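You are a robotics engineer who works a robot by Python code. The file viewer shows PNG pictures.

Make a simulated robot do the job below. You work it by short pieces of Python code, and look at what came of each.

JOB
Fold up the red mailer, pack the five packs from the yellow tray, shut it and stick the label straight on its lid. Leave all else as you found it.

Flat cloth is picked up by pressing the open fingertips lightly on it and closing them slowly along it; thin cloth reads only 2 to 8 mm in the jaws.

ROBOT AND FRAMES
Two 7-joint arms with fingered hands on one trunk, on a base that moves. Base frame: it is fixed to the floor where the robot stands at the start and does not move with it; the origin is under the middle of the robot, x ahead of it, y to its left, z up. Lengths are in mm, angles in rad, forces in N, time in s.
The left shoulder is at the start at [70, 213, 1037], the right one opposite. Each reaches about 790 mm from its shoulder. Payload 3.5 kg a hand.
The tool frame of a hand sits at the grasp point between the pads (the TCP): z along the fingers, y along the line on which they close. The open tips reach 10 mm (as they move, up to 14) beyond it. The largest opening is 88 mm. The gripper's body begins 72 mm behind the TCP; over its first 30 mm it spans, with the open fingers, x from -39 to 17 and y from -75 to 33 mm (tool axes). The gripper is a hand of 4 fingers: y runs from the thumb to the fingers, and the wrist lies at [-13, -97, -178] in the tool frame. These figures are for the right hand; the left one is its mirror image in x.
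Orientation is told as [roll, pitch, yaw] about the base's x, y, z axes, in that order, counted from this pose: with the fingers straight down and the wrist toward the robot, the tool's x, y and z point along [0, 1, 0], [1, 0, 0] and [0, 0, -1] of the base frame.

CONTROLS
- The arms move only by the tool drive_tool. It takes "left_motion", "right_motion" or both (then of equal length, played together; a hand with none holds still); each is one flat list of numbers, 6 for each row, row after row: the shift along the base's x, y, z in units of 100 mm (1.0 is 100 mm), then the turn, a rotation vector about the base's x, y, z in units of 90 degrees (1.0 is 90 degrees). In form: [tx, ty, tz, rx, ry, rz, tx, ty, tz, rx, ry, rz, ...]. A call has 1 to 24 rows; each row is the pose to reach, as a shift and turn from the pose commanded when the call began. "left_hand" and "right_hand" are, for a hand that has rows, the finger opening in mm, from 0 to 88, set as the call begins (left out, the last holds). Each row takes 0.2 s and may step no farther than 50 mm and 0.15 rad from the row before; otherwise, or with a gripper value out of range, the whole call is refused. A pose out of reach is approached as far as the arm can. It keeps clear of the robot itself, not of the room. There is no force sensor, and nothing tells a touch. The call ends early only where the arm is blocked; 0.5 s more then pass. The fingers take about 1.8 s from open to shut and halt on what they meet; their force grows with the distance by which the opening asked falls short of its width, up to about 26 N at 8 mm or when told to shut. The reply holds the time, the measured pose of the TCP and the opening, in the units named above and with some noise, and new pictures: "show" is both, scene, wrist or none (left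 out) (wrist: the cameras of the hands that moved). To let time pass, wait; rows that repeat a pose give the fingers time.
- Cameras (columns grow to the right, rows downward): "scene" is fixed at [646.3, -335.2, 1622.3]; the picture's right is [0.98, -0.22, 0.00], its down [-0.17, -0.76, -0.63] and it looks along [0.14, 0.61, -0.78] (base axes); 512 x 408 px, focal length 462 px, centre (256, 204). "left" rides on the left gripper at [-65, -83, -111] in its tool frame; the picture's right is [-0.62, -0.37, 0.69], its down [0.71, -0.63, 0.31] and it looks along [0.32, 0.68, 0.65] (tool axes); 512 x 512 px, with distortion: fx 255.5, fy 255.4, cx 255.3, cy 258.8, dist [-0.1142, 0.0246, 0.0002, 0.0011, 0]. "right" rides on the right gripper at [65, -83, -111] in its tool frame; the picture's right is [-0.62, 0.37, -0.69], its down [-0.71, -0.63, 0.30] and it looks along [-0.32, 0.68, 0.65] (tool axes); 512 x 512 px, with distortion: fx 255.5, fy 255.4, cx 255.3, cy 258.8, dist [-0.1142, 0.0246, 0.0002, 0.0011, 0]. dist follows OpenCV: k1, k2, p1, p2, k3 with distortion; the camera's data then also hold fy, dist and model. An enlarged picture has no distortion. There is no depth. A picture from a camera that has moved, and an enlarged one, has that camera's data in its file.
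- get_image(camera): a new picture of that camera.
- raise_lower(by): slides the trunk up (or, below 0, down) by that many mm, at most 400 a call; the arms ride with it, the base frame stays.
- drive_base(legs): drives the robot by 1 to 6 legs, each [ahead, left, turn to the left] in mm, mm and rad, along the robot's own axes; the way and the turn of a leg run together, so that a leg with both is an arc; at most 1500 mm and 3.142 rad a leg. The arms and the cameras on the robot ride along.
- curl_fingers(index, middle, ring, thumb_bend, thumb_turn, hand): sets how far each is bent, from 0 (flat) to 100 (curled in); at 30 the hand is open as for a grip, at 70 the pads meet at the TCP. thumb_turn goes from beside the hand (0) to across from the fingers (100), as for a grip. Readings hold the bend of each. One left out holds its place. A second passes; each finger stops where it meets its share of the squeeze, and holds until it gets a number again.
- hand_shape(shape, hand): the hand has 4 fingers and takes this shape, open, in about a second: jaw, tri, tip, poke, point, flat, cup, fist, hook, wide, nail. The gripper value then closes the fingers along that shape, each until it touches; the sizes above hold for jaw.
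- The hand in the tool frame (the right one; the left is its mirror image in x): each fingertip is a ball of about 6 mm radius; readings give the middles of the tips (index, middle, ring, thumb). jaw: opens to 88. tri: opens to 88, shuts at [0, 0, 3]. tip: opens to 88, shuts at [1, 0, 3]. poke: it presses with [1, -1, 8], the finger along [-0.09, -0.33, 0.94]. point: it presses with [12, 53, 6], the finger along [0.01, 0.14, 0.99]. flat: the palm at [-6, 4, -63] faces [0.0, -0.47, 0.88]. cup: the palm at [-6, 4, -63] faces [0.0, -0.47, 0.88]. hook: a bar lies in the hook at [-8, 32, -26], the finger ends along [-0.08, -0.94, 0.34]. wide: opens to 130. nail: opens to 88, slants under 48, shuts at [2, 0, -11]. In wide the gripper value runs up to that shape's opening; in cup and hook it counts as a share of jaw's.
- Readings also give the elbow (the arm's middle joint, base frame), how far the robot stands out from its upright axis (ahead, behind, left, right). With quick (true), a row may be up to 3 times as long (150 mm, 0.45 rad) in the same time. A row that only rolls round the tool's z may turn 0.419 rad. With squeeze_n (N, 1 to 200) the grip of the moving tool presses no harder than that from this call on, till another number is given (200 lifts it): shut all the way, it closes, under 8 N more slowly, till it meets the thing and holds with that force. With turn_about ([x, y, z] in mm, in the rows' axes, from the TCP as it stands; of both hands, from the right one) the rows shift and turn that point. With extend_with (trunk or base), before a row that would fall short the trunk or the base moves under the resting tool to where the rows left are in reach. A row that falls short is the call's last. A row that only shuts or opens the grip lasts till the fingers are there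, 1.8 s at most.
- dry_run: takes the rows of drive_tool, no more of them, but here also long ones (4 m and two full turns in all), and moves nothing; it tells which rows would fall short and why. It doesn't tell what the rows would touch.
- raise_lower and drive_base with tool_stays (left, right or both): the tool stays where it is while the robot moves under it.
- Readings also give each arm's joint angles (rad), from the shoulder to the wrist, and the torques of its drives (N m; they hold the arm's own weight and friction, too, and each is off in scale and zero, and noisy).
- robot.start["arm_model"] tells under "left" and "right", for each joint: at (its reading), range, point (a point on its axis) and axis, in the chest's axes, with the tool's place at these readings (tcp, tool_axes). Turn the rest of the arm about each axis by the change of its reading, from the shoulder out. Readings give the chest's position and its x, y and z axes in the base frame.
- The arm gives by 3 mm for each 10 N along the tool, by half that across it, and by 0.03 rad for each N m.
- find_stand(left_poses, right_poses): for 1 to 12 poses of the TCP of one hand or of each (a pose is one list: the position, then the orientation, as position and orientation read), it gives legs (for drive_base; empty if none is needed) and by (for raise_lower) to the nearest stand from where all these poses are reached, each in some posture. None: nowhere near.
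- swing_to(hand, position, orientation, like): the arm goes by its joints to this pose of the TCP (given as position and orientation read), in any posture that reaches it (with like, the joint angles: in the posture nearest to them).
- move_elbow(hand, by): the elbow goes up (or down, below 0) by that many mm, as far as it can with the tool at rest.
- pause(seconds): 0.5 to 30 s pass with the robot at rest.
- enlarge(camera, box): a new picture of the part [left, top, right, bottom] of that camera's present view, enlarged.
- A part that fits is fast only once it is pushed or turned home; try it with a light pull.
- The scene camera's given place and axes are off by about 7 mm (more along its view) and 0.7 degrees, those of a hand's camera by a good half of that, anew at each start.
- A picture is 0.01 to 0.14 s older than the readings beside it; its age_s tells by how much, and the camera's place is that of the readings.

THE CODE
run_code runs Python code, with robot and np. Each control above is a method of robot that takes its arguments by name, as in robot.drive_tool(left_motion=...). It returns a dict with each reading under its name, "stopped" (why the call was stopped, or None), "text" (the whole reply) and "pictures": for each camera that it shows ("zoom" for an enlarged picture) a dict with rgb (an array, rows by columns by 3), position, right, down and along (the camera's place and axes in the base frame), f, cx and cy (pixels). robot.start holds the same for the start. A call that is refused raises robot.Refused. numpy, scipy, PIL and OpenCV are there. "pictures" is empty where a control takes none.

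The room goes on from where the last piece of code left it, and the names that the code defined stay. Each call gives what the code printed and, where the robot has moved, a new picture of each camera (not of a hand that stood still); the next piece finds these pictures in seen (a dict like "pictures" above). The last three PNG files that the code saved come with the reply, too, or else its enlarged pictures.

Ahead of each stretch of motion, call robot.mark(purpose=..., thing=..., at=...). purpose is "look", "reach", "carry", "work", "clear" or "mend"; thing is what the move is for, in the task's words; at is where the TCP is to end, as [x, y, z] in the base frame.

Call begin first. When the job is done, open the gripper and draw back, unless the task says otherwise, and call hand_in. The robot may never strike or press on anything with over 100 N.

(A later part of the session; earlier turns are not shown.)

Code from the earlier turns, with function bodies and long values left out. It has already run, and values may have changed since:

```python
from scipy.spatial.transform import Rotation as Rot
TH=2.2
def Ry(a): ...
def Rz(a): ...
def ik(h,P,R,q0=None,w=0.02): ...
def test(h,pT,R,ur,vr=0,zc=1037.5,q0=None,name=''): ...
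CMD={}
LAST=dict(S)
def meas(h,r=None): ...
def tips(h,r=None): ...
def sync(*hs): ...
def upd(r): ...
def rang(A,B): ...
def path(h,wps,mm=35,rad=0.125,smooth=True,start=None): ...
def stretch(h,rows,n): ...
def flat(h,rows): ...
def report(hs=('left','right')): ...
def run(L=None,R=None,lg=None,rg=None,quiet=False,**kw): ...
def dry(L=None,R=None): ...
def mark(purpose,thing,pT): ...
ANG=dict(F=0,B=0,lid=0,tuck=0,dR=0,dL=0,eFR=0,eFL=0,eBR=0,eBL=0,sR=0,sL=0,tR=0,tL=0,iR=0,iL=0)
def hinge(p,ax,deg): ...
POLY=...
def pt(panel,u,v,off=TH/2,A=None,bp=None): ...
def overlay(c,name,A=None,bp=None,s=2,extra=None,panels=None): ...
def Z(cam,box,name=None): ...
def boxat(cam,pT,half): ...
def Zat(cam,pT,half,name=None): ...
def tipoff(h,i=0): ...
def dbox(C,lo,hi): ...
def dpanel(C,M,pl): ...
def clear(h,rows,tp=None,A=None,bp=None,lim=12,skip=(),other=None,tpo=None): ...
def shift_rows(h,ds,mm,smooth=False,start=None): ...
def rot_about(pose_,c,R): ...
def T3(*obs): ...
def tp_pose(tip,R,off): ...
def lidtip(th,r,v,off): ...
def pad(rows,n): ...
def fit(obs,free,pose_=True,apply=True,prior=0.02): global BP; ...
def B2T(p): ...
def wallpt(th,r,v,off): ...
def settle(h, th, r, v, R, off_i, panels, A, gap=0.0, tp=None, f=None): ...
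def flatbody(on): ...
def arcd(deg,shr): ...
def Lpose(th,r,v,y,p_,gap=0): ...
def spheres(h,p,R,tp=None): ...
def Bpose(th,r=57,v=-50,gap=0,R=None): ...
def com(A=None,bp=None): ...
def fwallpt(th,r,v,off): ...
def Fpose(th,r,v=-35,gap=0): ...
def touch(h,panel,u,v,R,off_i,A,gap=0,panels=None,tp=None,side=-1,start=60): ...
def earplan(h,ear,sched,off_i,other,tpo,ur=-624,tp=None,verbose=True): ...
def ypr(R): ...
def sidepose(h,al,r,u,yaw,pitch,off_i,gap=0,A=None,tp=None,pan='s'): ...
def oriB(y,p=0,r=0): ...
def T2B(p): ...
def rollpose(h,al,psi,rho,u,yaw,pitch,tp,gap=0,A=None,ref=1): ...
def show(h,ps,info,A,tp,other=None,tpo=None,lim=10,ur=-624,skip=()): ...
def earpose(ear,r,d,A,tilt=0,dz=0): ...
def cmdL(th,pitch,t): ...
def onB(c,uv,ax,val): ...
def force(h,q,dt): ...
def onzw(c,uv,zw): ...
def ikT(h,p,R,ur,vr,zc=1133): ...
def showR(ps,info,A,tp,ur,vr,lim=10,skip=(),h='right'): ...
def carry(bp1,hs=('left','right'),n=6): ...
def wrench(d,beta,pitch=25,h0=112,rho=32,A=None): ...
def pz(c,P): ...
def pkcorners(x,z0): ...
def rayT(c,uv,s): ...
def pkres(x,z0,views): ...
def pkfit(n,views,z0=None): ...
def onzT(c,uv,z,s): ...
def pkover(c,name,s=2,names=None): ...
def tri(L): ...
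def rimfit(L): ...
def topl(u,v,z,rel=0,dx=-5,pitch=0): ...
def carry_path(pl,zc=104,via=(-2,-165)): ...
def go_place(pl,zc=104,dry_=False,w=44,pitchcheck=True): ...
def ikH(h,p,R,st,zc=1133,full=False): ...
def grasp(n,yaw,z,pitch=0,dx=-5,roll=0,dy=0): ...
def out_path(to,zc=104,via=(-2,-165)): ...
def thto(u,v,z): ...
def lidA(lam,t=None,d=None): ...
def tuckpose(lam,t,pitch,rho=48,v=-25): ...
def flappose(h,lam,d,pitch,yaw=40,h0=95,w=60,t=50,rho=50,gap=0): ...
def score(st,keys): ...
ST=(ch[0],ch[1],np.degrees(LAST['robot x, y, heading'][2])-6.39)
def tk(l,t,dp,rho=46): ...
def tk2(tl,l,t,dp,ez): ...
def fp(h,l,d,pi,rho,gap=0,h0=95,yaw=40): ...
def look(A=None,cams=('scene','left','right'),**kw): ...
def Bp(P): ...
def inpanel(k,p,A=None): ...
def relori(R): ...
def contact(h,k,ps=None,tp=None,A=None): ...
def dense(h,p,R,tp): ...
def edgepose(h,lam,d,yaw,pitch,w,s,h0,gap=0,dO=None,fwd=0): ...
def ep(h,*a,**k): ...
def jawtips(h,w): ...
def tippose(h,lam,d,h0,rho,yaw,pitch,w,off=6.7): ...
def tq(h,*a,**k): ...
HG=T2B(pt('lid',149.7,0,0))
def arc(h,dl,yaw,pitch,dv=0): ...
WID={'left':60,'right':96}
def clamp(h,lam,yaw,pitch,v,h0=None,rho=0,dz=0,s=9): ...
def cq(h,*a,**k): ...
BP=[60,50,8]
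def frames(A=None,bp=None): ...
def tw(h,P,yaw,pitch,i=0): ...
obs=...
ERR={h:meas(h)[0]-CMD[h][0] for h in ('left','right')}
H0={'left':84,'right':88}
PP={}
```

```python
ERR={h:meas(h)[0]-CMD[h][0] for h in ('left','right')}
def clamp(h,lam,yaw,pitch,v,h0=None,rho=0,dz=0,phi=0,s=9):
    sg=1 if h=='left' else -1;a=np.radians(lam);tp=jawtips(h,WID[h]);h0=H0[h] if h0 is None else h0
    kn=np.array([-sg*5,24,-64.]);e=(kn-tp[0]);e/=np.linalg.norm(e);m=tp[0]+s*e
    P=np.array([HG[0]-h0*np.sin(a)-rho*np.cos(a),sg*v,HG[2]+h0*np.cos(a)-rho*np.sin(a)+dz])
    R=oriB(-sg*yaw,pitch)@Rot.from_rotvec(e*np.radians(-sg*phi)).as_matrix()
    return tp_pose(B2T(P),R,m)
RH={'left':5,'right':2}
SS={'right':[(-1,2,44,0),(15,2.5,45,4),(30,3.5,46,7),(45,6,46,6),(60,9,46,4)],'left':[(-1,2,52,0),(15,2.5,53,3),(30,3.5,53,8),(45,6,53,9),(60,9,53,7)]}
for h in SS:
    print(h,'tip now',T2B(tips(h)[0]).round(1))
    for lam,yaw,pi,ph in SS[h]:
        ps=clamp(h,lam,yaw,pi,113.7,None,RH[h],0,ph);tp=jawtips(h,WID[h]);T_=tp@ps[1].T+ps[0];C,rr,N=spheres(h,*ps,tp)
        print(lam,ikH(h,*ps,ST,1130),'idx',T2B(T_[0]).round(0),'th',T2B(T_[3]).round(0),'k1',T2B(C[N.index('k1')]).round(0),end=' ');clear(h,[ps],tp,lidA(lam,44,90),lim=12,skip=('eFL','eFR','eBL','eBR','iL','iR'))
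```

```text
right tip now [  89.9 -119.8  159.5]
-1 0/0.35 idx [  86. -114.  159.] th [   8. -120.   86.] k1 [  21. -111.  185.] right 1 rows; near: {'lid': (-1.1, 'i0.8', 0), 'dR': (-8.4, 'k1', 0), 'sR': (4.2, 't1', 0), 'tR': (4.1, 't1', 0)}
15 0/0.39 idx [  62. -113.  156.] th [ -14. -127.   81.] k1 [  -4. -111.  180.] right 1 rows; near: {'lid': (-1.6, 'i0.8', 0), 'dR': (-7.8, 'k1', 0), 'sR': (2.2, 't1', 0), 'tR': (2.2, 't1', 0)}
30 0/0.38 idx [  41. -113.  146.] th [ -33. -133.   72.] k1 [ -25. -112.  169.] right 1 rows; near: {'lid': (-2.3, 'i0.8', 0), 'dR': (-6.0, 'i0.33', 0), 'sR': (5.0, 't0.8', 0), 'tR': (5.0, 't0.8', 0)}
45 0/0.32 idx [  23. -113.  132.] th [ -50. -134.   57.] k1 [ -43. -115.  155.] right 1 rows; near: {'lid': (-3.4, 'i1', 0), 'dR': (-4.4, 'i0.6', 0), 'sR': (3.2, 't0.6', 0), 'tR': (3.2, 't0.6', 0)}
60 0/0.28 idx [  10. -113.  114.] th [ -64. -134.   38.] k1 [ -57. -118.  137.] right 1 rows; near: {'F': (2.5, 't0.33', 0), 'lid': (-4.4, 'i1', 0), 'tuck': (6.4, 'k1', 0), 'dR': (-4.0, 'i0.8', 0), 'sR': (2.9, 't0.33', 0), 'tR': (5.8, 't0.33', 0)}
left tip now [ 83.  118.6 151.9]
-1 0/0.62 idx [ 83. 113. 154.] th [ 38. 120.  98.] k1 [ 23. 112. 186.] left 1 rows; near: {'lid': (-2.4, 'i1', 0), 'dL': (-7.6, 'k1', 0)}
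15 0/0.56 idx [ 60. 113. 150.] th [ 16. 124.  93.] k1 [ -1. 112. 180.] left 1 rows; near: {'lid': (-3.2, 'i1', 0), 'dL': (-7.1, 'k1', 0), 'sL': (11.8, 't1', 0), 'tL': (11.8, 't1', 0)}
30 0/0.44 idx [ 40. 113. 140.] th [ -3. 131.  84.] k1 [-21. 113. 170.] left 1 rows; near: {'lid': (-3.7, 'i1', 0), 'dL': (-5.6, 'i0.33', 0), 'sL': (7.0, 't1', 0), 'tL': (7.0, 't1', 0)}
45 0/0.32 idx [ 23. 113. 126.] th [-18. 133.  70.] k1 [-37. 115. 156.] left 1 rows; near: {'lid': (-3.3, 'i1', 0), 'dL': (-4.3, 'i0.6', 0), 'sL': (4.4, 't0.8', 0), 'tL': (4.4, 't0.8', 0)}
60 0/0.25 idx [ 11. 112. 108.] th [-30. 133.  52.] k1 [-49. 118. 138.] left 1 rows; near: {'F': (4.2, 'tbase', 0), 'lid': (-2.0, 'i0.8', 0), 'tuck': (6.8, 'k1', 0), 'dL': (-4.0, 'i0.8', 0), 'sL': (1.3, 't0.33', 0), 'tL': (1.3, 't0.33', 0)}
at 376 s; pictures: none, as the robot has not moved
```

```python
PP={};TQ0={h:np.array(LAST[h+'_joint torques'] if h+'_joint torques' in LAST else 0) for h in SS}
for h in SS:
    (l0,y0,p0,f0),(l1,y1,p1,f1)=SS[h][:2];r0={'left':5,'right':0}[h];RH[h]=r0
    W=[cq(h,l0,y0,p0,113.5,None,r0,0,0),cq(h,3,y0,p0,113.5,None,r0,-2,1),cq(h,l1,y1,p1,113.5,None,r0,-2,f1)]
    PP[h]=path(h,W[:1],mm=4)+path(h,W[1:],mm=7,start=W[0]);print(len(PP[h]))
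mark('work','lid of the red mailer',PP['right'][-1][0])
run(L=PP['left'],R=PP['right'])
look(lidA(15,44,95))
print(LAST['right_fingertips'],LAST['left_fingertips'])
```

```text
7
6
left p [ 89.6 169.5 122.4] err [-1.2  2.2  1.6] aerr 0.6 w 58.4 q [1.6, 0.55, 0.57, 1.66, -1.1, 1.12, -1.74]
   tips [[114.0, 164.0, 149.1], [113.1, 178.7, 149.9], [111.2, 192.1, 152.1], [69.3, 169.0, 91.1]] bend [43.0, 43.0, 43.0, 44.0, 99.0]
right p [102.9 -77.4 118.5] err [2.  0.1 4.9] aerr 0.8 w 95.3 q [1.67, 0.35, 0.77, 1.59, -0.36, 1.02, -1.24]
   tips [[140.0, -65.1, 156.5], [142.3, -78.3, 157.0], [142.5, -92.3, 160.0], [65.0, -86.0, 81.6]] bend [25.0, 27.0, 27.0, 17.0, 97.0]
[[4.2, 54.3, 0.2], [-9.2, 54.3, 0.6], [-23.2, 54.4, -2.4], [-0.5, -53.6, -1.4]] [[-5.3, 36.0, 3.2], [9.4, 36.0, 2.8], [23.0, 36.5, 0.7], [-0.9, -37.2, 2.5]]
at 378 s; pictures: scene, right, left, scene_o.png, left_o.png, right_o.png
```

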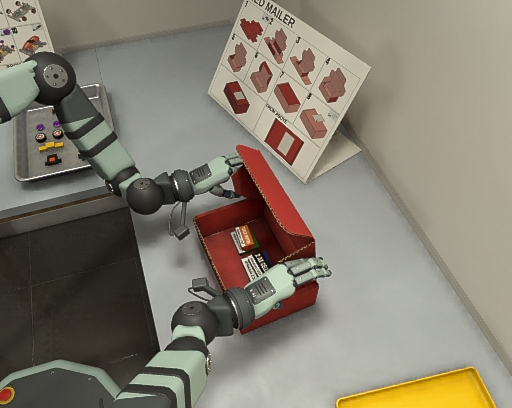

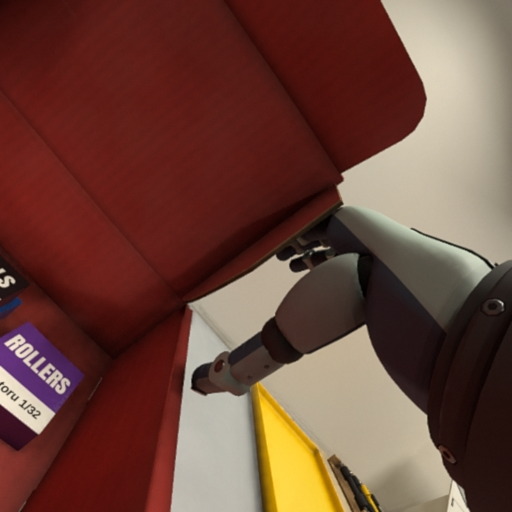

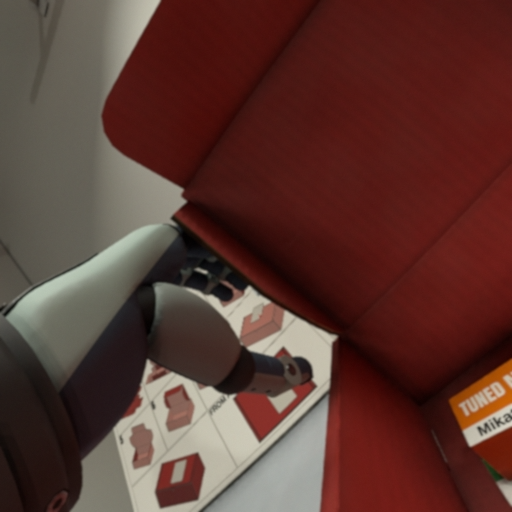

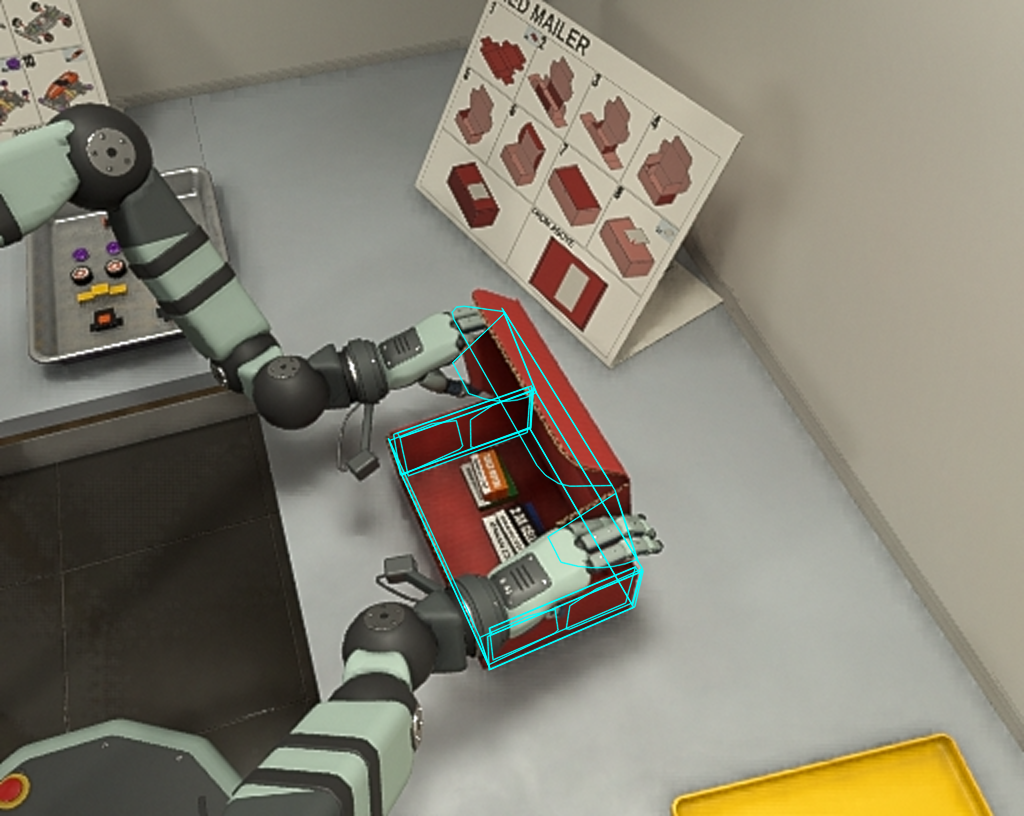

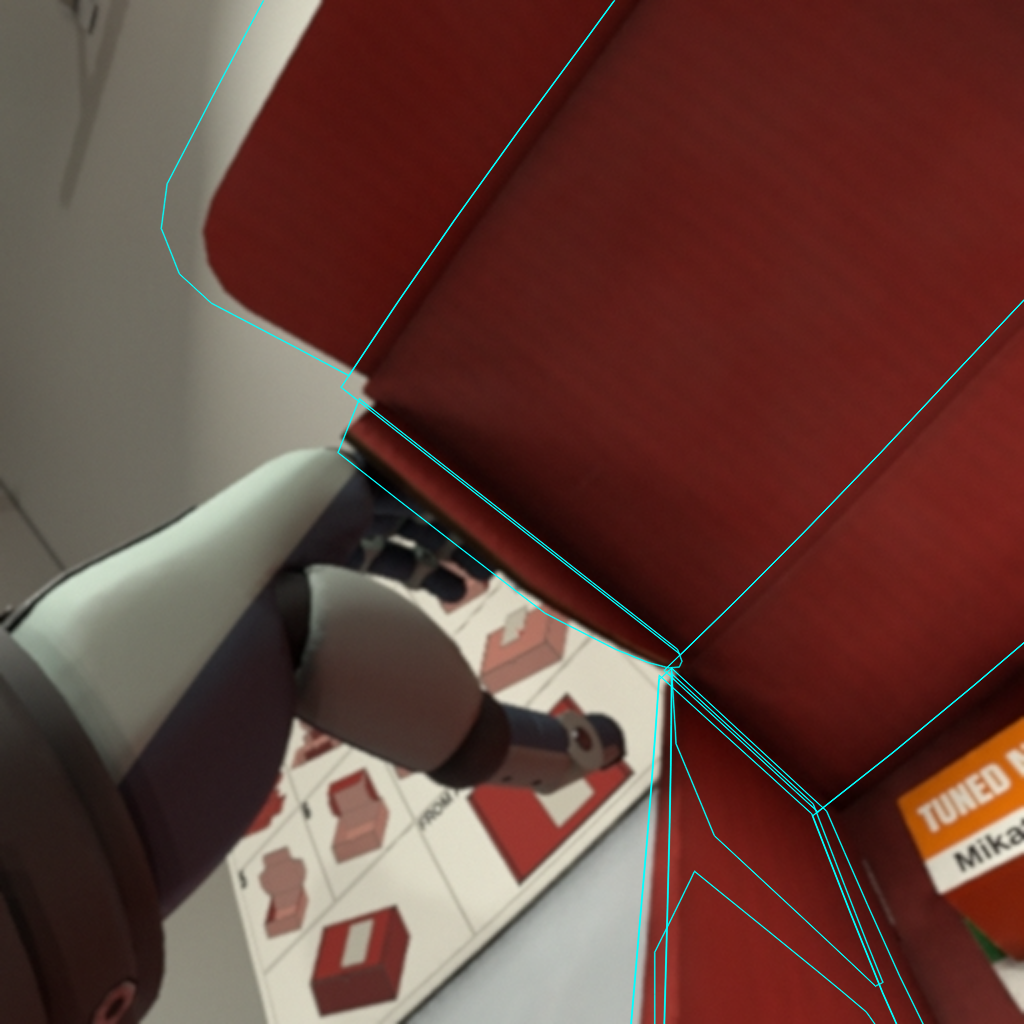

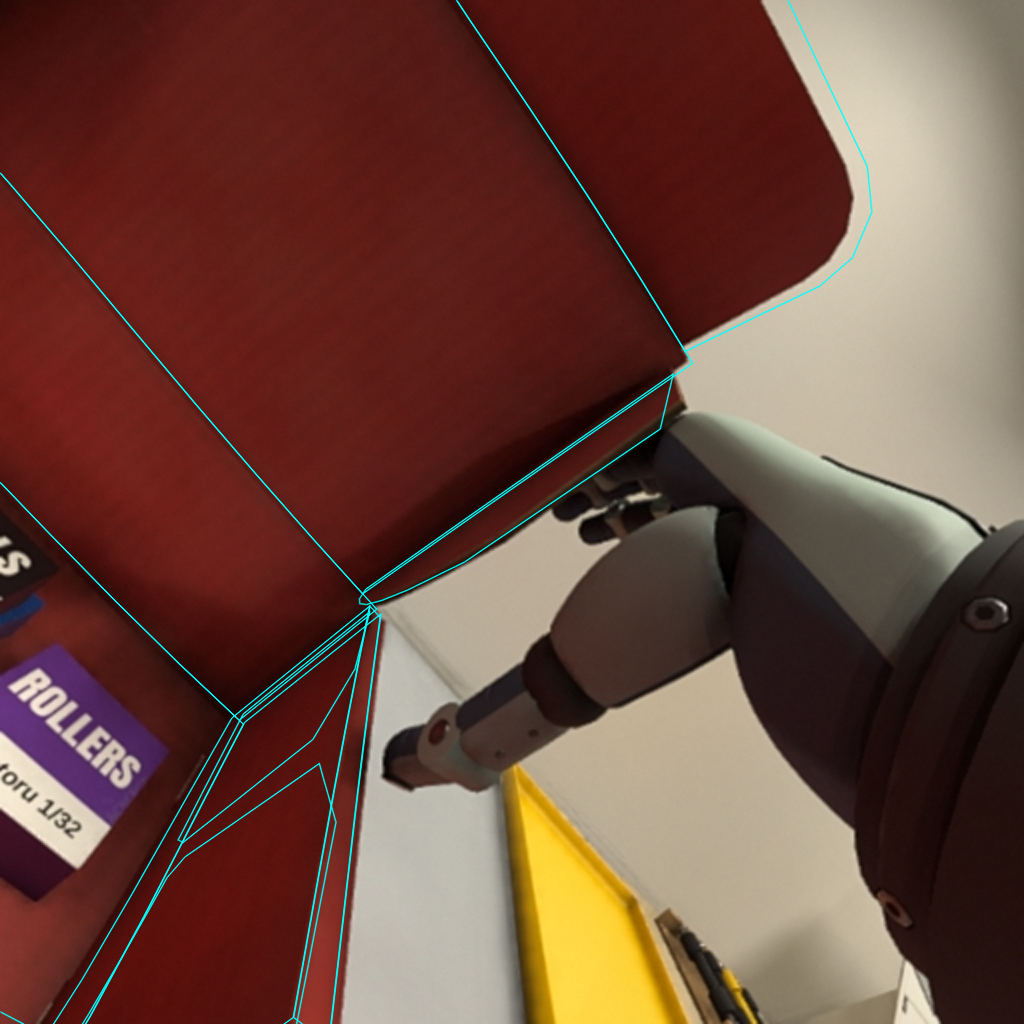

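```python
obs=[(c_left,('lid',298.7,109.8),(362,390)),(c_left,('dL',270,173),(345,433)),(c_left,('dL',152,109),(676,662)),
(c_right,('lid',298.7,-109.8),(688,361)),(c_right,('dR',270,-173),(683,407)),(c_right,('dR',152,-109),(368,600)),(c_right,('sR',77.7,-194),(384,619)),
(c_scene,('sL',-77.7,194),(386,438)),(c_scene,('lid',298.7,-109.8),(631,479)),(c_scene,('dR',270,-173),(558,523)),(c_scene,('sR',77.7,-120.7),(630,608)),(c_scene,('sR',-77.7,-120.7),(484,668))]
ANG.update(lidA(10,44,93))
fit(obs,['lid','dL','dR'])
for h,k,sg in (('left','dL',1),('right','dR',-1)):
    print(h,Bp(tips(h)[[0,3]]).round(1).tolist(),'tip in flap',(inpanel(k,tips(h)[0])-[149.7,sg*109,TH/2]).round(1))
look()
```

```text
lid 298.7 109.8 1.9;   dL 270 173 4.5;   dL 152 109 3.0;   lid 298.7 -109.8 3.2;   dR 270 -173 1.7;   dR 152 -109 3.0;   sR 77.7 -194 1.6;   sL -77.7 194 3.3;   lid 298.7 -109.8 1.4;   dR 270 -173 2.0;   sR 77.7 -120.7 0.9;   sR -77.7 -120.7 3.3;
pose [57.8 42.8  5.6] {'lid': 8.7, 'dL': 94.9, 'dR': 94.6}
left [[67.9, 115.1, 149.1], [23.9, 124.5, 91.1]] tip in flap [75.5  0.6 -6.2]
right [[71.2, -115.4, 156.5], [-5.5, -128.9, 81.6]] tip in flap [82.5  3.6 -6.1]
at 378 s; pictures: scene_o.png, left_o.png, right_o.png
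```

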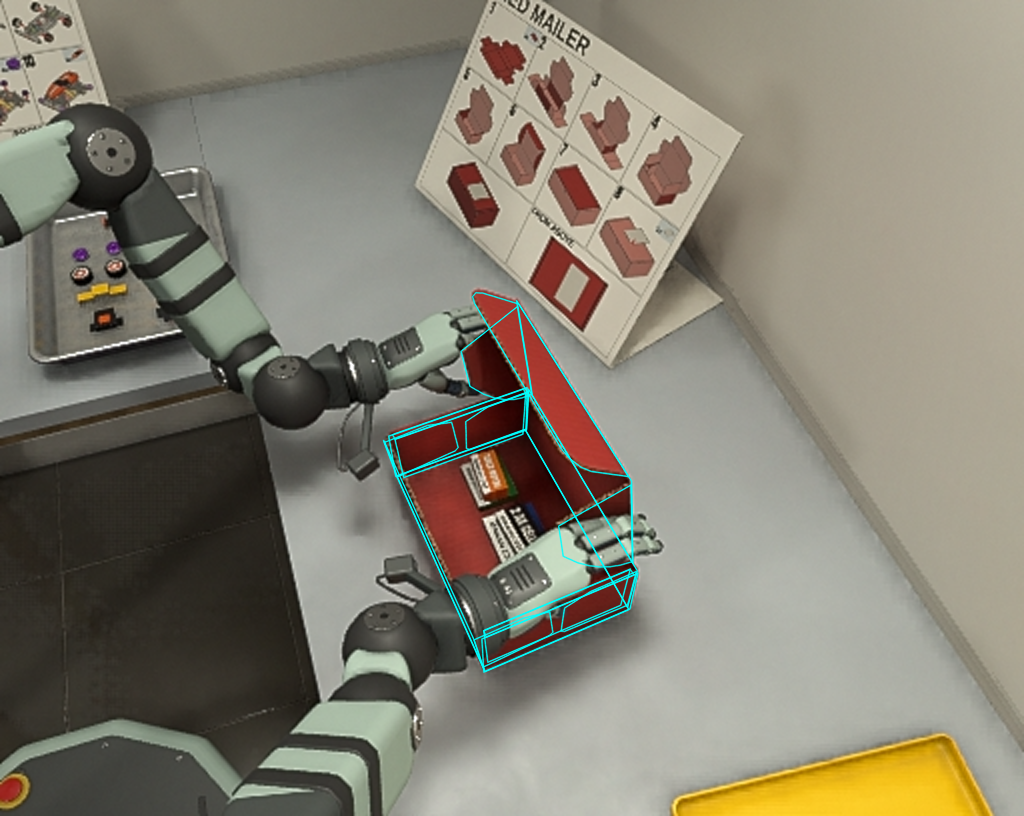

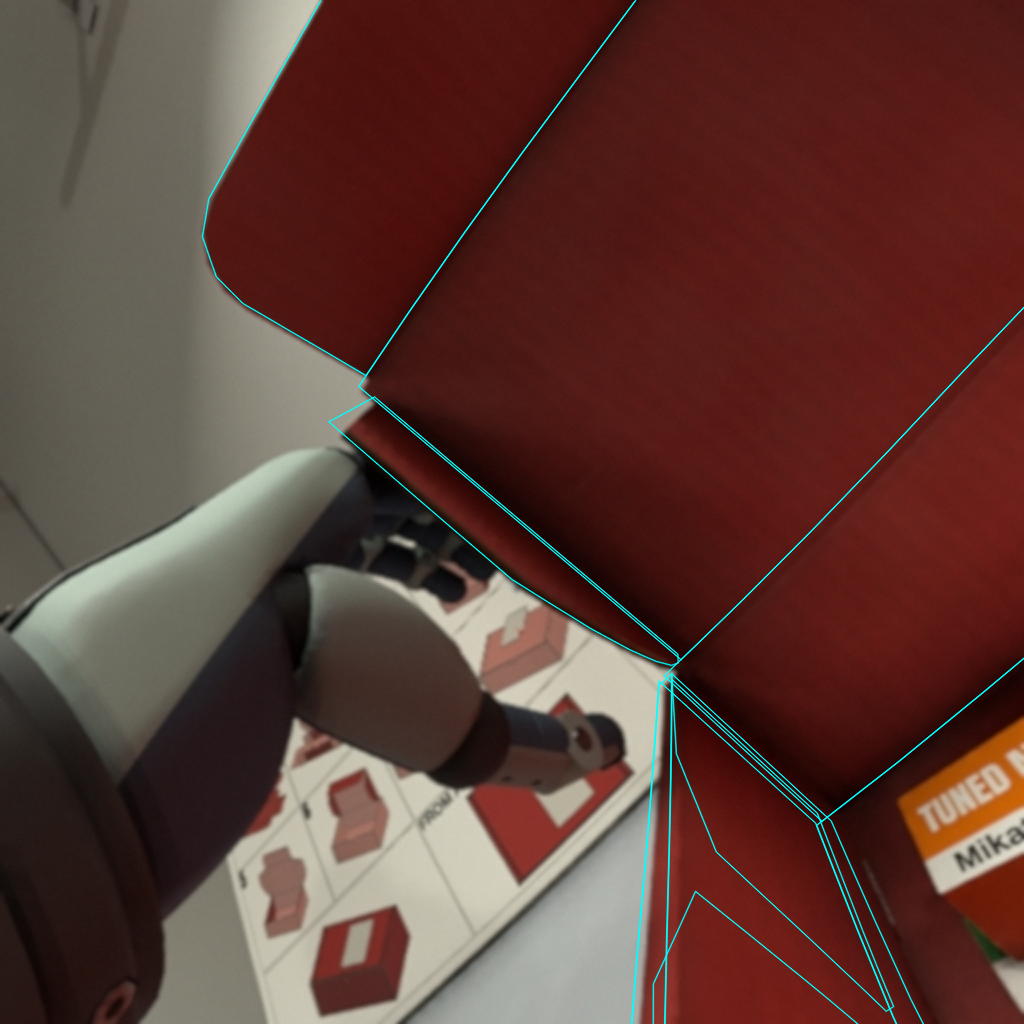

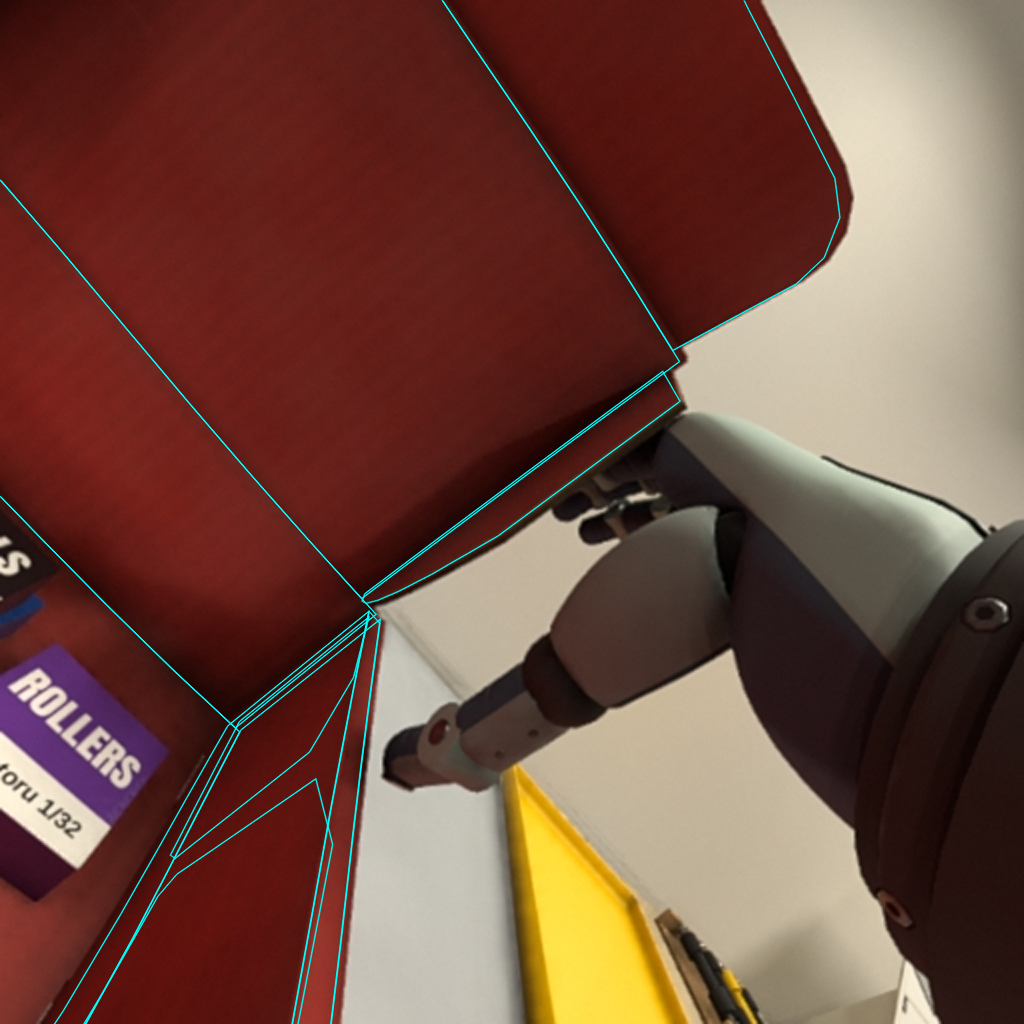

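```python
def mpt(h,s=9):
    sg=1 if h=='left' else -1;tp=jawtips(h,WID[h]);kn=np.array([-sg*5,24,-64.]);e=(kn-tp[0]);e/=np.linalg.norm(e);return tp[0]+s*e
def state(h):
    P=T2B(CMD[h][0]+ERR[h]+CMD[h][1]@mpt(h));r=P-HG;return np.degrees(np.arctan2(-r[0],r[2])),np.hypot(r[0],r[2]),abs(P[1])
S0={h:state(h) for h in SS};print(S0)
PP={}
for h in SS:
    l,r_,v=S0[h];(_,y2,p2,f2),(_,y3,p3,f3)=SS[h][2:4]
    W=[cq(h,l+12,(SS[h][1][1]+y2)/2,p2,v-0.4,r_-0.5,0,0,f2-1),cq(h,l+26,y2+0.7,p2,v-0.4,r_-0.5,0,0,f2+0.5)]
    PP[h]=path(h,W,mm=7);print(len(PP[h]))
    clear(h,[(p+ERR[h],R) for p,R in PP[h]],jawtips(h,WID[h]),lidA(34,44,90),lim=12,skip=('eFL','eFR','eBL','eBR','iL','iR','dL','dR','lid','tuck'))
mark('work','lid of the red mailer',PP['right'][-1][0])
run(L=PP['left'],R=PP['right'])
look(lidA(34,44,92))
```

```text
{'right': (np.float64(11.779608834051498), np.float64(84.78707966801558), np.float64(113.40044330130664)), 'left': (np.float64(15.245088457153285), np.float64(80.68291667038397), np.float64(113.59765669506089))}
6
right 6 rows; near: {'sR': (0.8, 't1', 0), 'tR': (0.8, 't1', 0)}
6
left 6 rows; near: {'sL': (3.4, 't1', 5), 'tL': (3.4, 't1', 5)}
left p [ 57.3 168.6 105.4] err [-2.5  1.2  1.4] aerr 0.4 w 58.2 q [1.59, 0.51, 0.41, 1.71, -1.36, 1.08, -1.94]
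   tips [[80.3, 158.3, 129.7], [81.5, 173.6, 133.4], [80.7, 186.9, 136.7], [36.8, 173.7, 76.2]] bend [44.0, 43.0, 43.0, 44.0, 99.0]
right p [ 69.8 -84.6 102.3] err [ 1.4 -0.7  5.1] aerr 0.7 w 97.3 q [1.71, 0.31, 0.57, 1.69, -0.62, 1.09, -1.36]
   tips [[104.1, -67.6, 138.9], [108.3, -81.4, 141.6], [109.1, -95.2, 145.3], [33.2, -97.2, 65.2]] bend [29.0, 27.0, 27.0, 17.0, 97.0]
at 380 s; pictures: scene, right, left, scene_o.png, left_o.png, right_o.png
```

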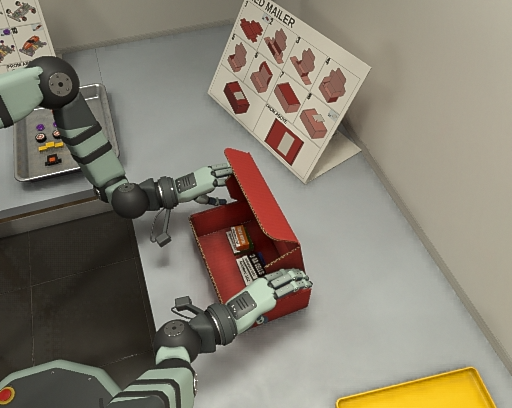

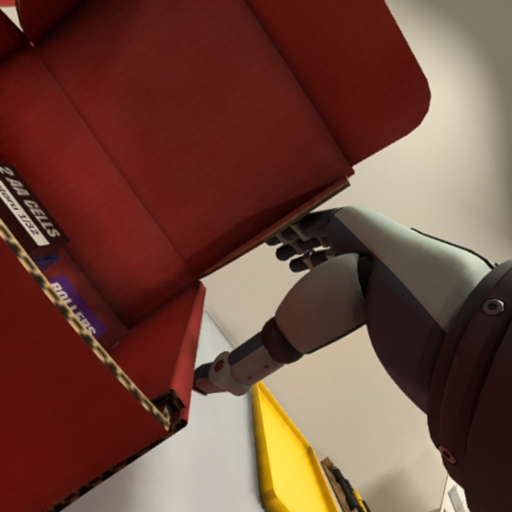

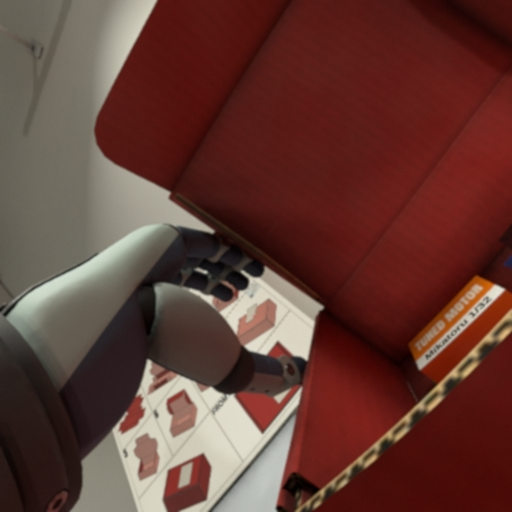

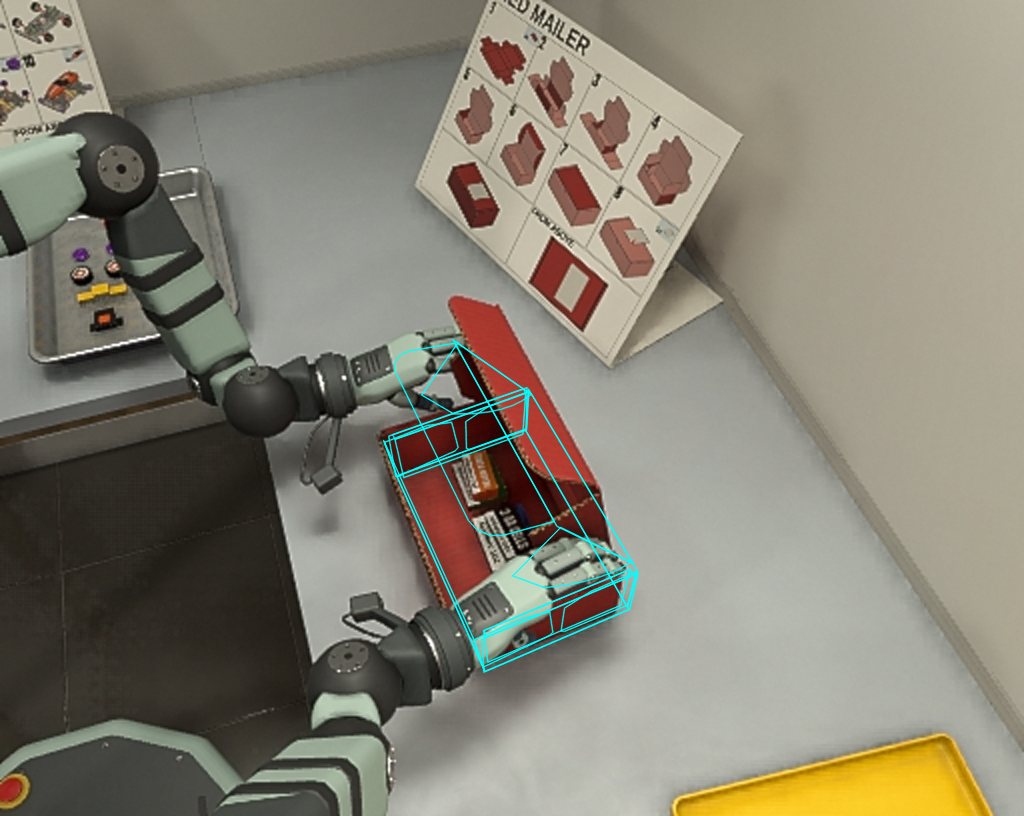

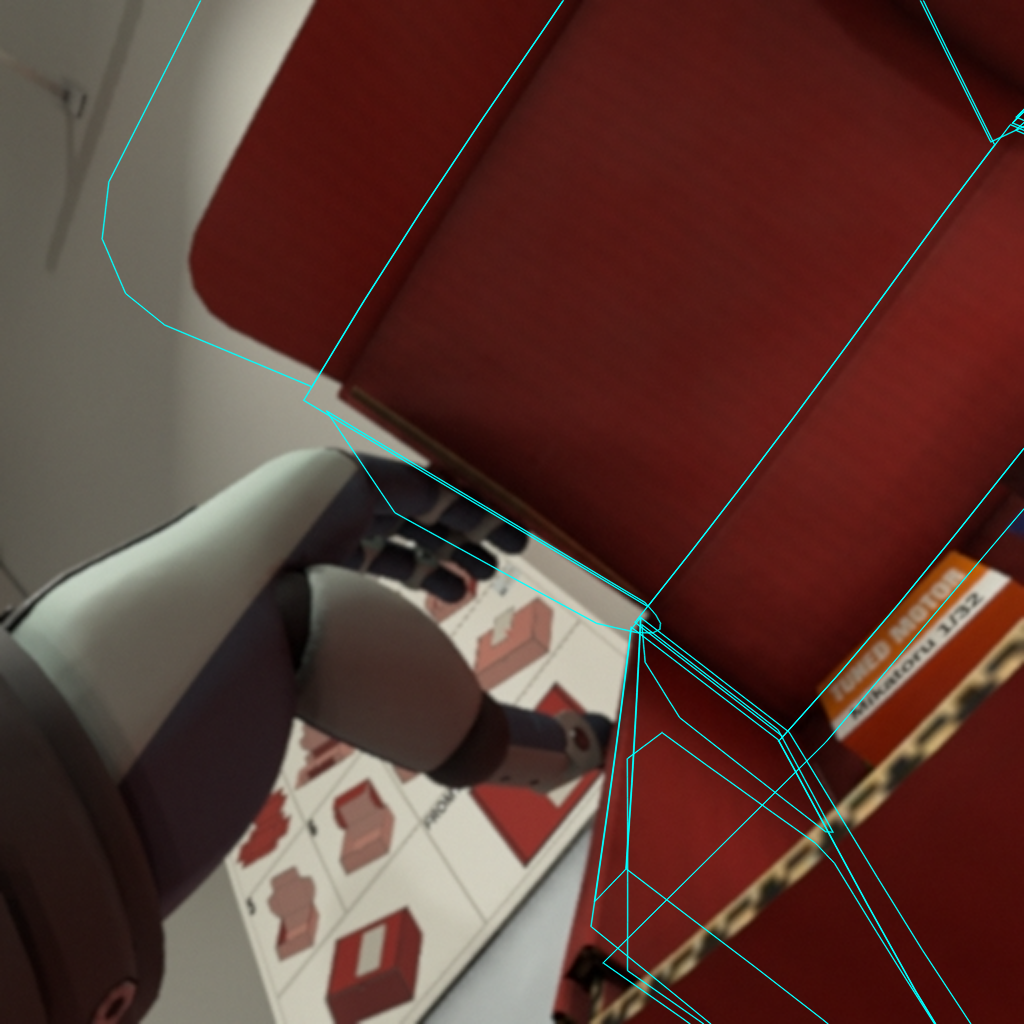

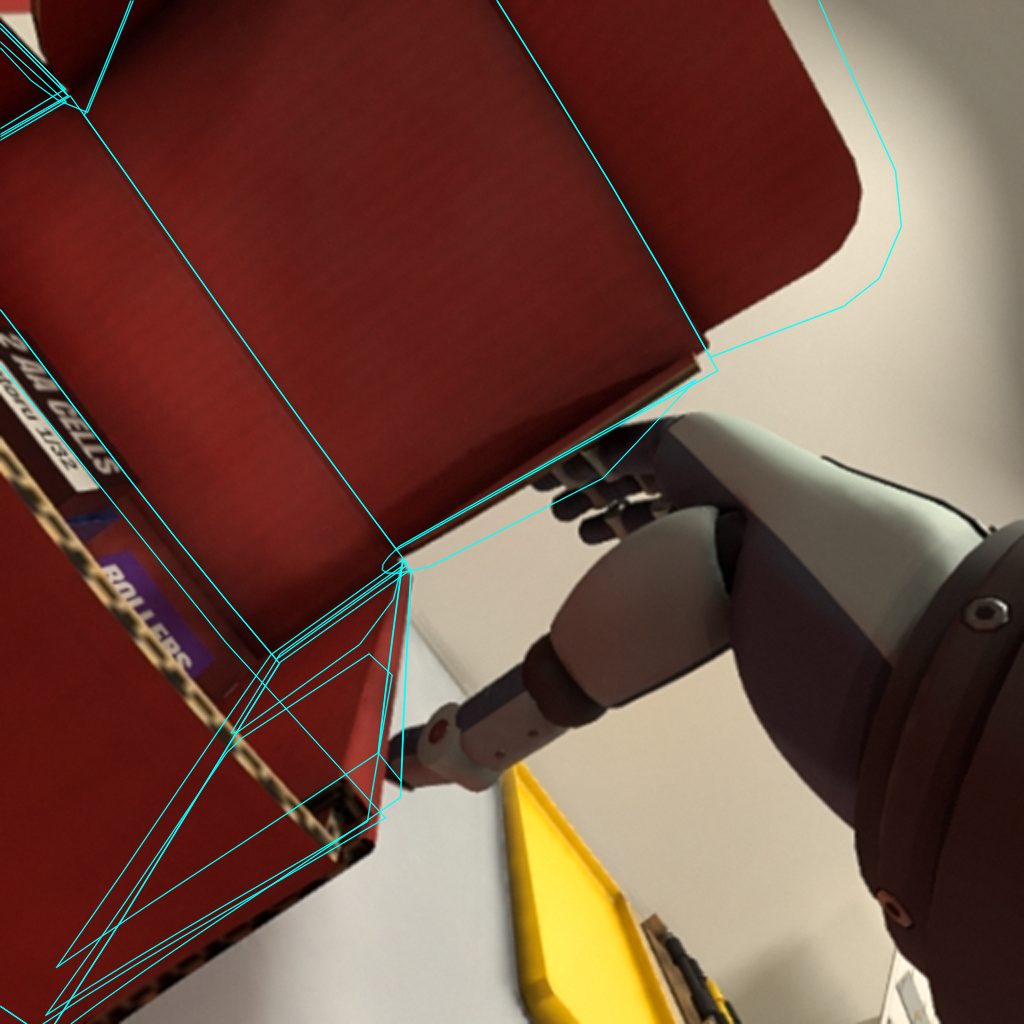

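```python
obs=[(c_left,('lid',298.7,109.8),(338,394)),(c_left,('dL',270,173),(355,390)),(c_left,('dL',152,109),(648,603)),(c_left,('sL',-77.7,194),(553,1015)),
(c_right,('lid',298.7,-109.8),(709,345)),(c_right,('dR',270,-173),(697,366)),(c_right,('dR',152,-109),(398,555)),(c_right,('sR',77.7,-194),(411,574)),(c_right,('sR',-77.7,-194),(374,848)),(c_right,('dL',152,109),(60,84)),
(c_scene,('sL',-77.7,194),(378,433)),(c_scene,('lid',298.7,-109.8),(603,489)),(c_scene,('dR',270,-173),(531,533)),(c_scene,('sR',77.7,-120.7),(615,613)),(c_scene,('lid',298.7,109.8),(498,305))]
fit(obs,['lid','dL','dR'])
for h,k,sg in (('left','dL',1),('right','dR',-1)):
    print(h,Bp(tips(h)[[0,3]]).round(1).tolist(),np.round(relori(meas(h)[1])),'tip in flap',(inpanel(k,tips(h)[0])-[149.7,sg*109,TH/2]).round(1))
look(cams=('scene',))
Zat('left',B2T([66,112,76]),35,'zl.png');Zat('right',B2T([66,-112,76]),35,'zr.png')
```

```text
lid 298.7 109.8 0.3;   dL 270 173 2.5;   dL 152 109 2.7;   sL -77.7 194 0.7;   lid 298.7 -109.8 3.2;   dR 270 -173 1.8;   dR 152 -109 2.0;   sR 77.7 -194 1.3;   sR -77.7 -194 0.9;   dL 152 109 3.9;   sL -77.7 194 1.3;   lid 298.7 -109.8 1.3;   dR 270 -173 1.6;   sR 77.7 -120.7 1.7;   lid 298.7 109.8 0.4;
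pose [44.7 45.   3.8] {'lid': 11.8, 'dL': 104.5, 'dR': 94.3}
left [[43.0, 110.7, 129.7], [0.6, 129.0, 76.2]] [-1. 53.] tip in flap [60.9 23.7 -7.9]
right [[51.8, -116.2, 138.9], [-20.9, -141.1, 65.2]] [ 2. 46.] tip in flap [ 68.4 -14.   -8.3]
at 380 s; pictures: scene_o.png, zl.png, zr.png
```

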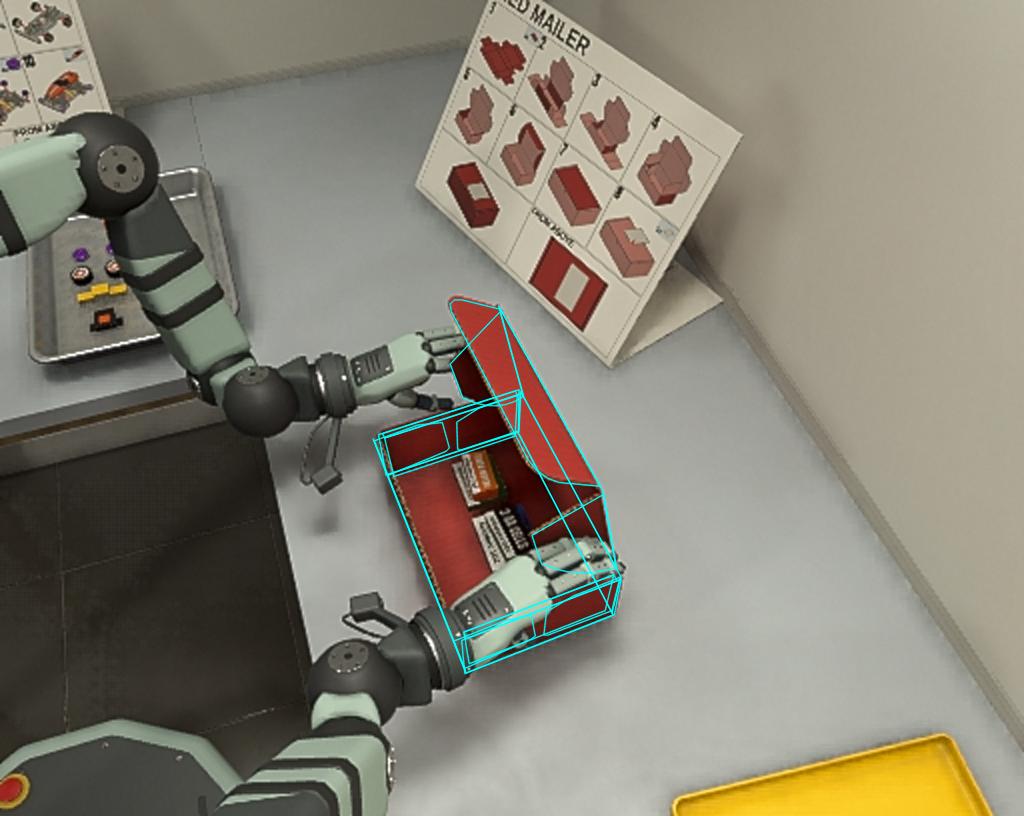

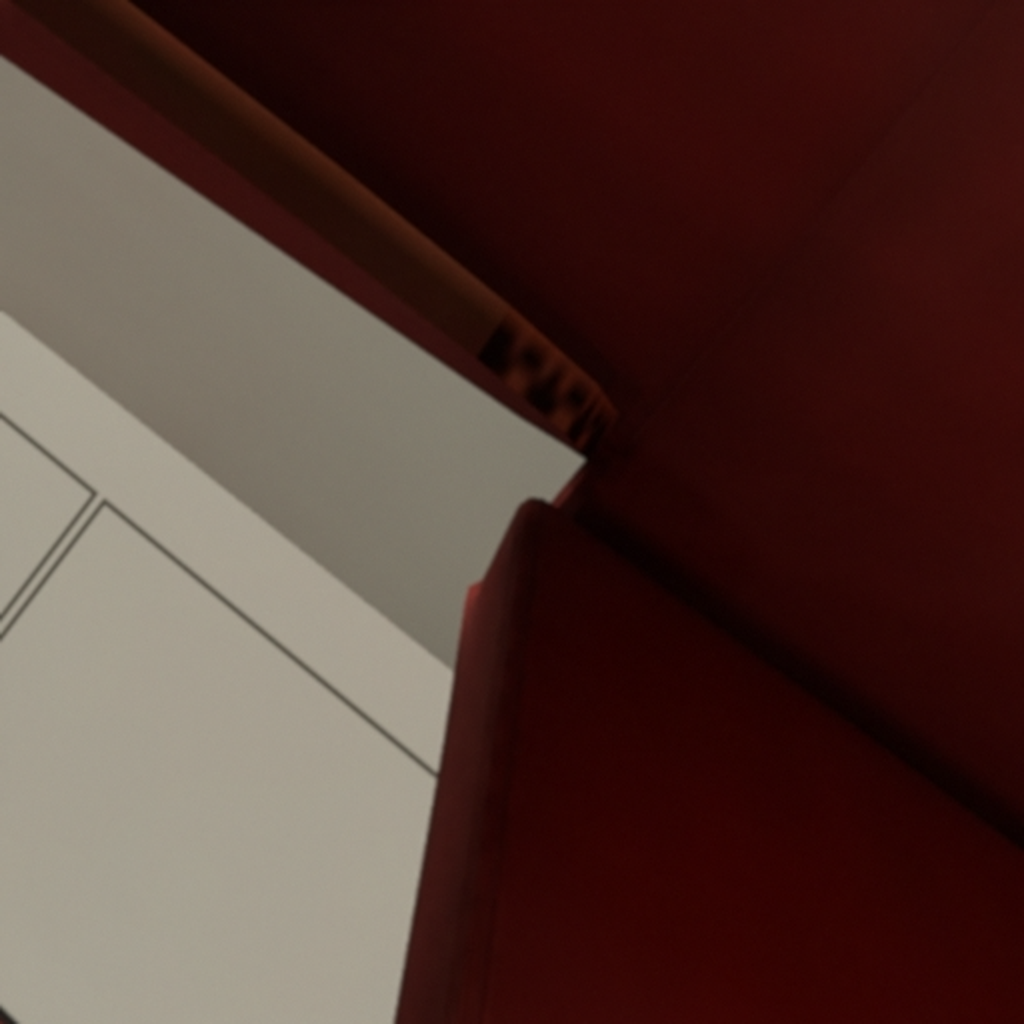

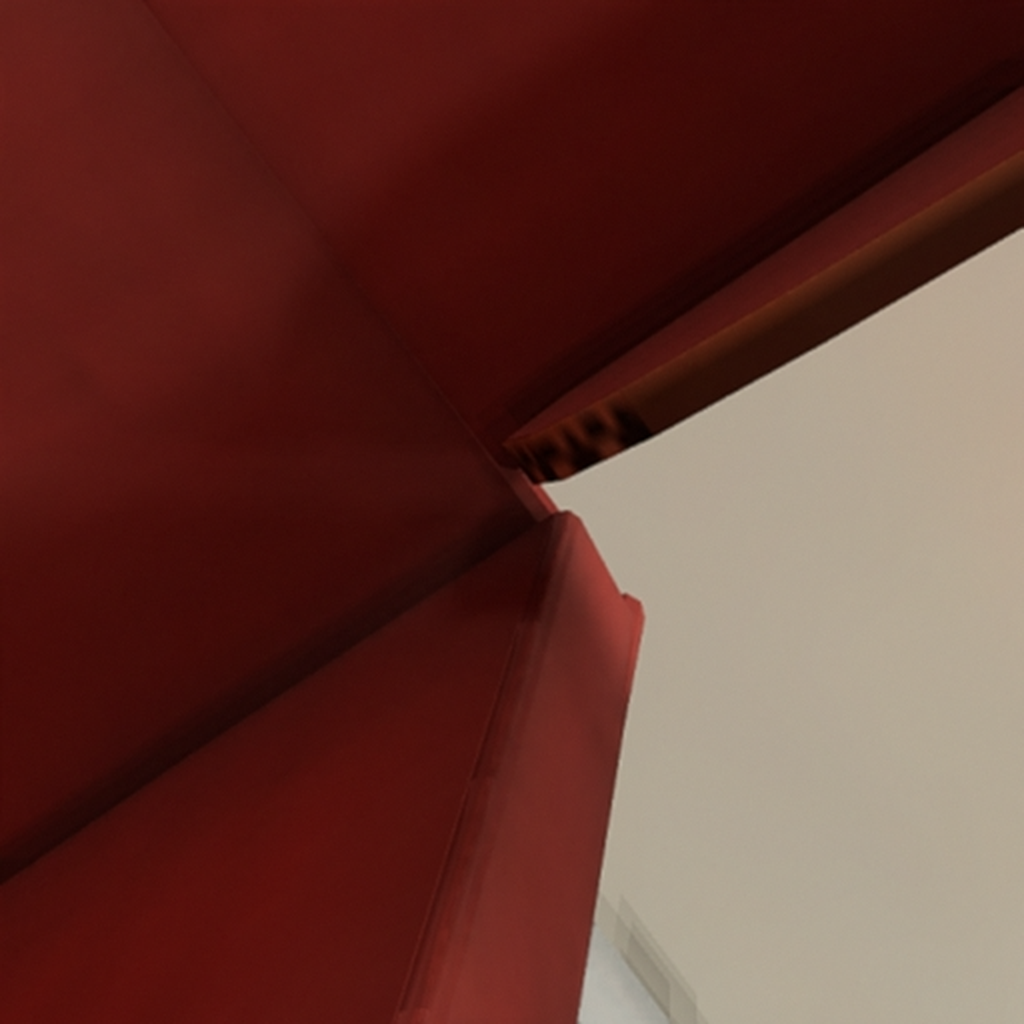

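```python
ANG['dz']=0
def Rlam(dl):
    ax=Rz(BP[2])@[0,-1,0];return Rot.from_rotvec(ax*np.radians(dl)).as_matrix()
def hold(h,lam,d,yaw,pitch,lref,w,h0,rho,off=7.5):
    sg=1 if h=='left' else -1;k='dL' if sg>0 else 'dR';A=lidA(lam,44,d);tp=jawtips(h,w)
    P=(frames(A)[k]@[149.7+h0,sg*(109+rho),TH/2-off,1])[:3]
    return tp_pose(P,Rlam(lam-lref)@oriB(-sg*yaw,pitch),tp[3])
print((Rz(BP[2]).T@Rlam(30)@[0,0,1]).round(2))
def fing(h,ps,w,A):
    tp=jawtips(h,w);C,rr,N=dense(h,*ps,tp);F=frames(A);o={}
    for k in ('tuck','lid','dL' if h=='left' else 'dR'):
        dd=dpanel(C,F[k],POLY[k])-rr;j=dd.argmin();o[k]=(round(float(dd[j]),1),N[j])
    T_=tp@ps[1].T+ps[0]
    return o,[(inpanel('tuck',t,A)-[298.7,0,TH/2]).round(0).tolist() for t in T_[:3]]
for yaw,pi,lref,w in [(70,60,27,80),(70,55,30,80),(60,60,35,80),(80,60,22,80),(80,55,22,80),(70,65,27,70),(60,65,35,70)]:
    for h0 in np.arange(120,50,-0.5):
        ps=hold('left',10,93,yaw,pi,lref,w,h0,44);o,t=fing('left',ps,w,lidA(10,48,93))
        if min(o['tuck'][0],o['lid'][0])<=0: break
    print((yaw,pi,lref,w),'h0',h0,o,t)
    for h in ('left','right'): print('   ',h,[ikH(h,*hold(h,l,93,yaw,pi,lref,w,h0,44),ST,1130) for l in (5,25,45)])
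```

```text
[-0.5 -0.   0.9]
(70, 60, 27, 80) h0 91.0 {'tuck': (-0.1, 'i0.8'), 'lid': (1.0, 'i1'), 'dL': (0.4, 't1')} [[4.0, 68.0, -7.0], [-9.0, 73.0, -10.0], [-20.0, 80.0, -15.0]]
    left ['0/0.66', '0/0.39', '0/0.32']
    right ['0/0.58', '0/0.50', '0/0.22']
(70, 55, 30, 80) h0 95.5 {'tuck': (-0.0, 'i1'), 'lid': (-0.0, 'i1'), 'dL': (0.4, 't1')} [[-1.0, 62.0, -7.0], [-14.0, 66.0, -9.0], [-25.0, 74.0, -14.0]]
    left ['0/0.65', '0/0.42', '0/0.28']
    right ['0/0.55', '0/0.52', '0/0.37']
(60, 60, 35, 80) h0 85.5 {'tuck': (-0.2, 'i0.6-'), 'lid': (-0.2, 'i0.6-'), 'dL': (0.4, 't1')} [[-19.0, 71.0, -5.0], [-31.0, 77.0, -6.0], [-41.0, 87.0, -9.0]]
    left ['0/0.58', '0/0.40', '0/0.28']
    right ['0/0.75', '0/0.48', '0/0.31']
(80, 60, 22, 80) h0 96.0 {'tuck': (-0.2, 'i1'), 'lid': (7.1, 'm1'), 'dL': (0.4, 't1')} [[22.0, 67.0, -7.0], [9.0, 69.0, -11.0], [-3.0, 74.0, -18.0]]
    left ['0/0.62', '0/0.50', '0/0.41']
    right ['0/0.17', '0/0.67', '0/0.54']
(80, 55, 22, 80) h0 101.0 {'tuck': (-0.2, 'i1'), 'lid': (7.5, 'm1'), 'dL': (0.4, 't1')} [[22.0, 60.0, -7.0], [9.0, 62.0, -11.0], [-3.0, 68.0, -18.0]]
    left ['0/0.63', '0/0.42', '0/0.38']
    right ['1/0.17', '0/0.64', '0/0.29']
(70, 65, 27, 70) h0 99.5 {'tuck': (-0.2, 'i0.8'), 'lid': (3.5, 'm1'), 'dL': (0.4, 't1')} [[12.0, 79.0, -7.0], [-1.0, 83.0, -11.0], [-12.0, 91.0, -15.0]]
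    left ['0/0.48', '0/0.33', '0/0.35']
    right ['0/0.63', '0/0.48', '0/0.39']
(60, 65, 35, 70) h0 96.5 {'tuck': (-0.2, 'i0.8'), 'lid': (-0.2, 'i1-'), 'dL': (0.4, 't1')} [[-7.0, 81.0, -7.0], [-19.0, 87.0, -8.0], [-29.0, 97.0, -11.0]]
    left ['0/0.52', '0/0.37', '0/0.31']
    right ['0/0.59', '0/0.45', '0/0.28']
at 380 s; pictures: none, as the robot has not moved
```

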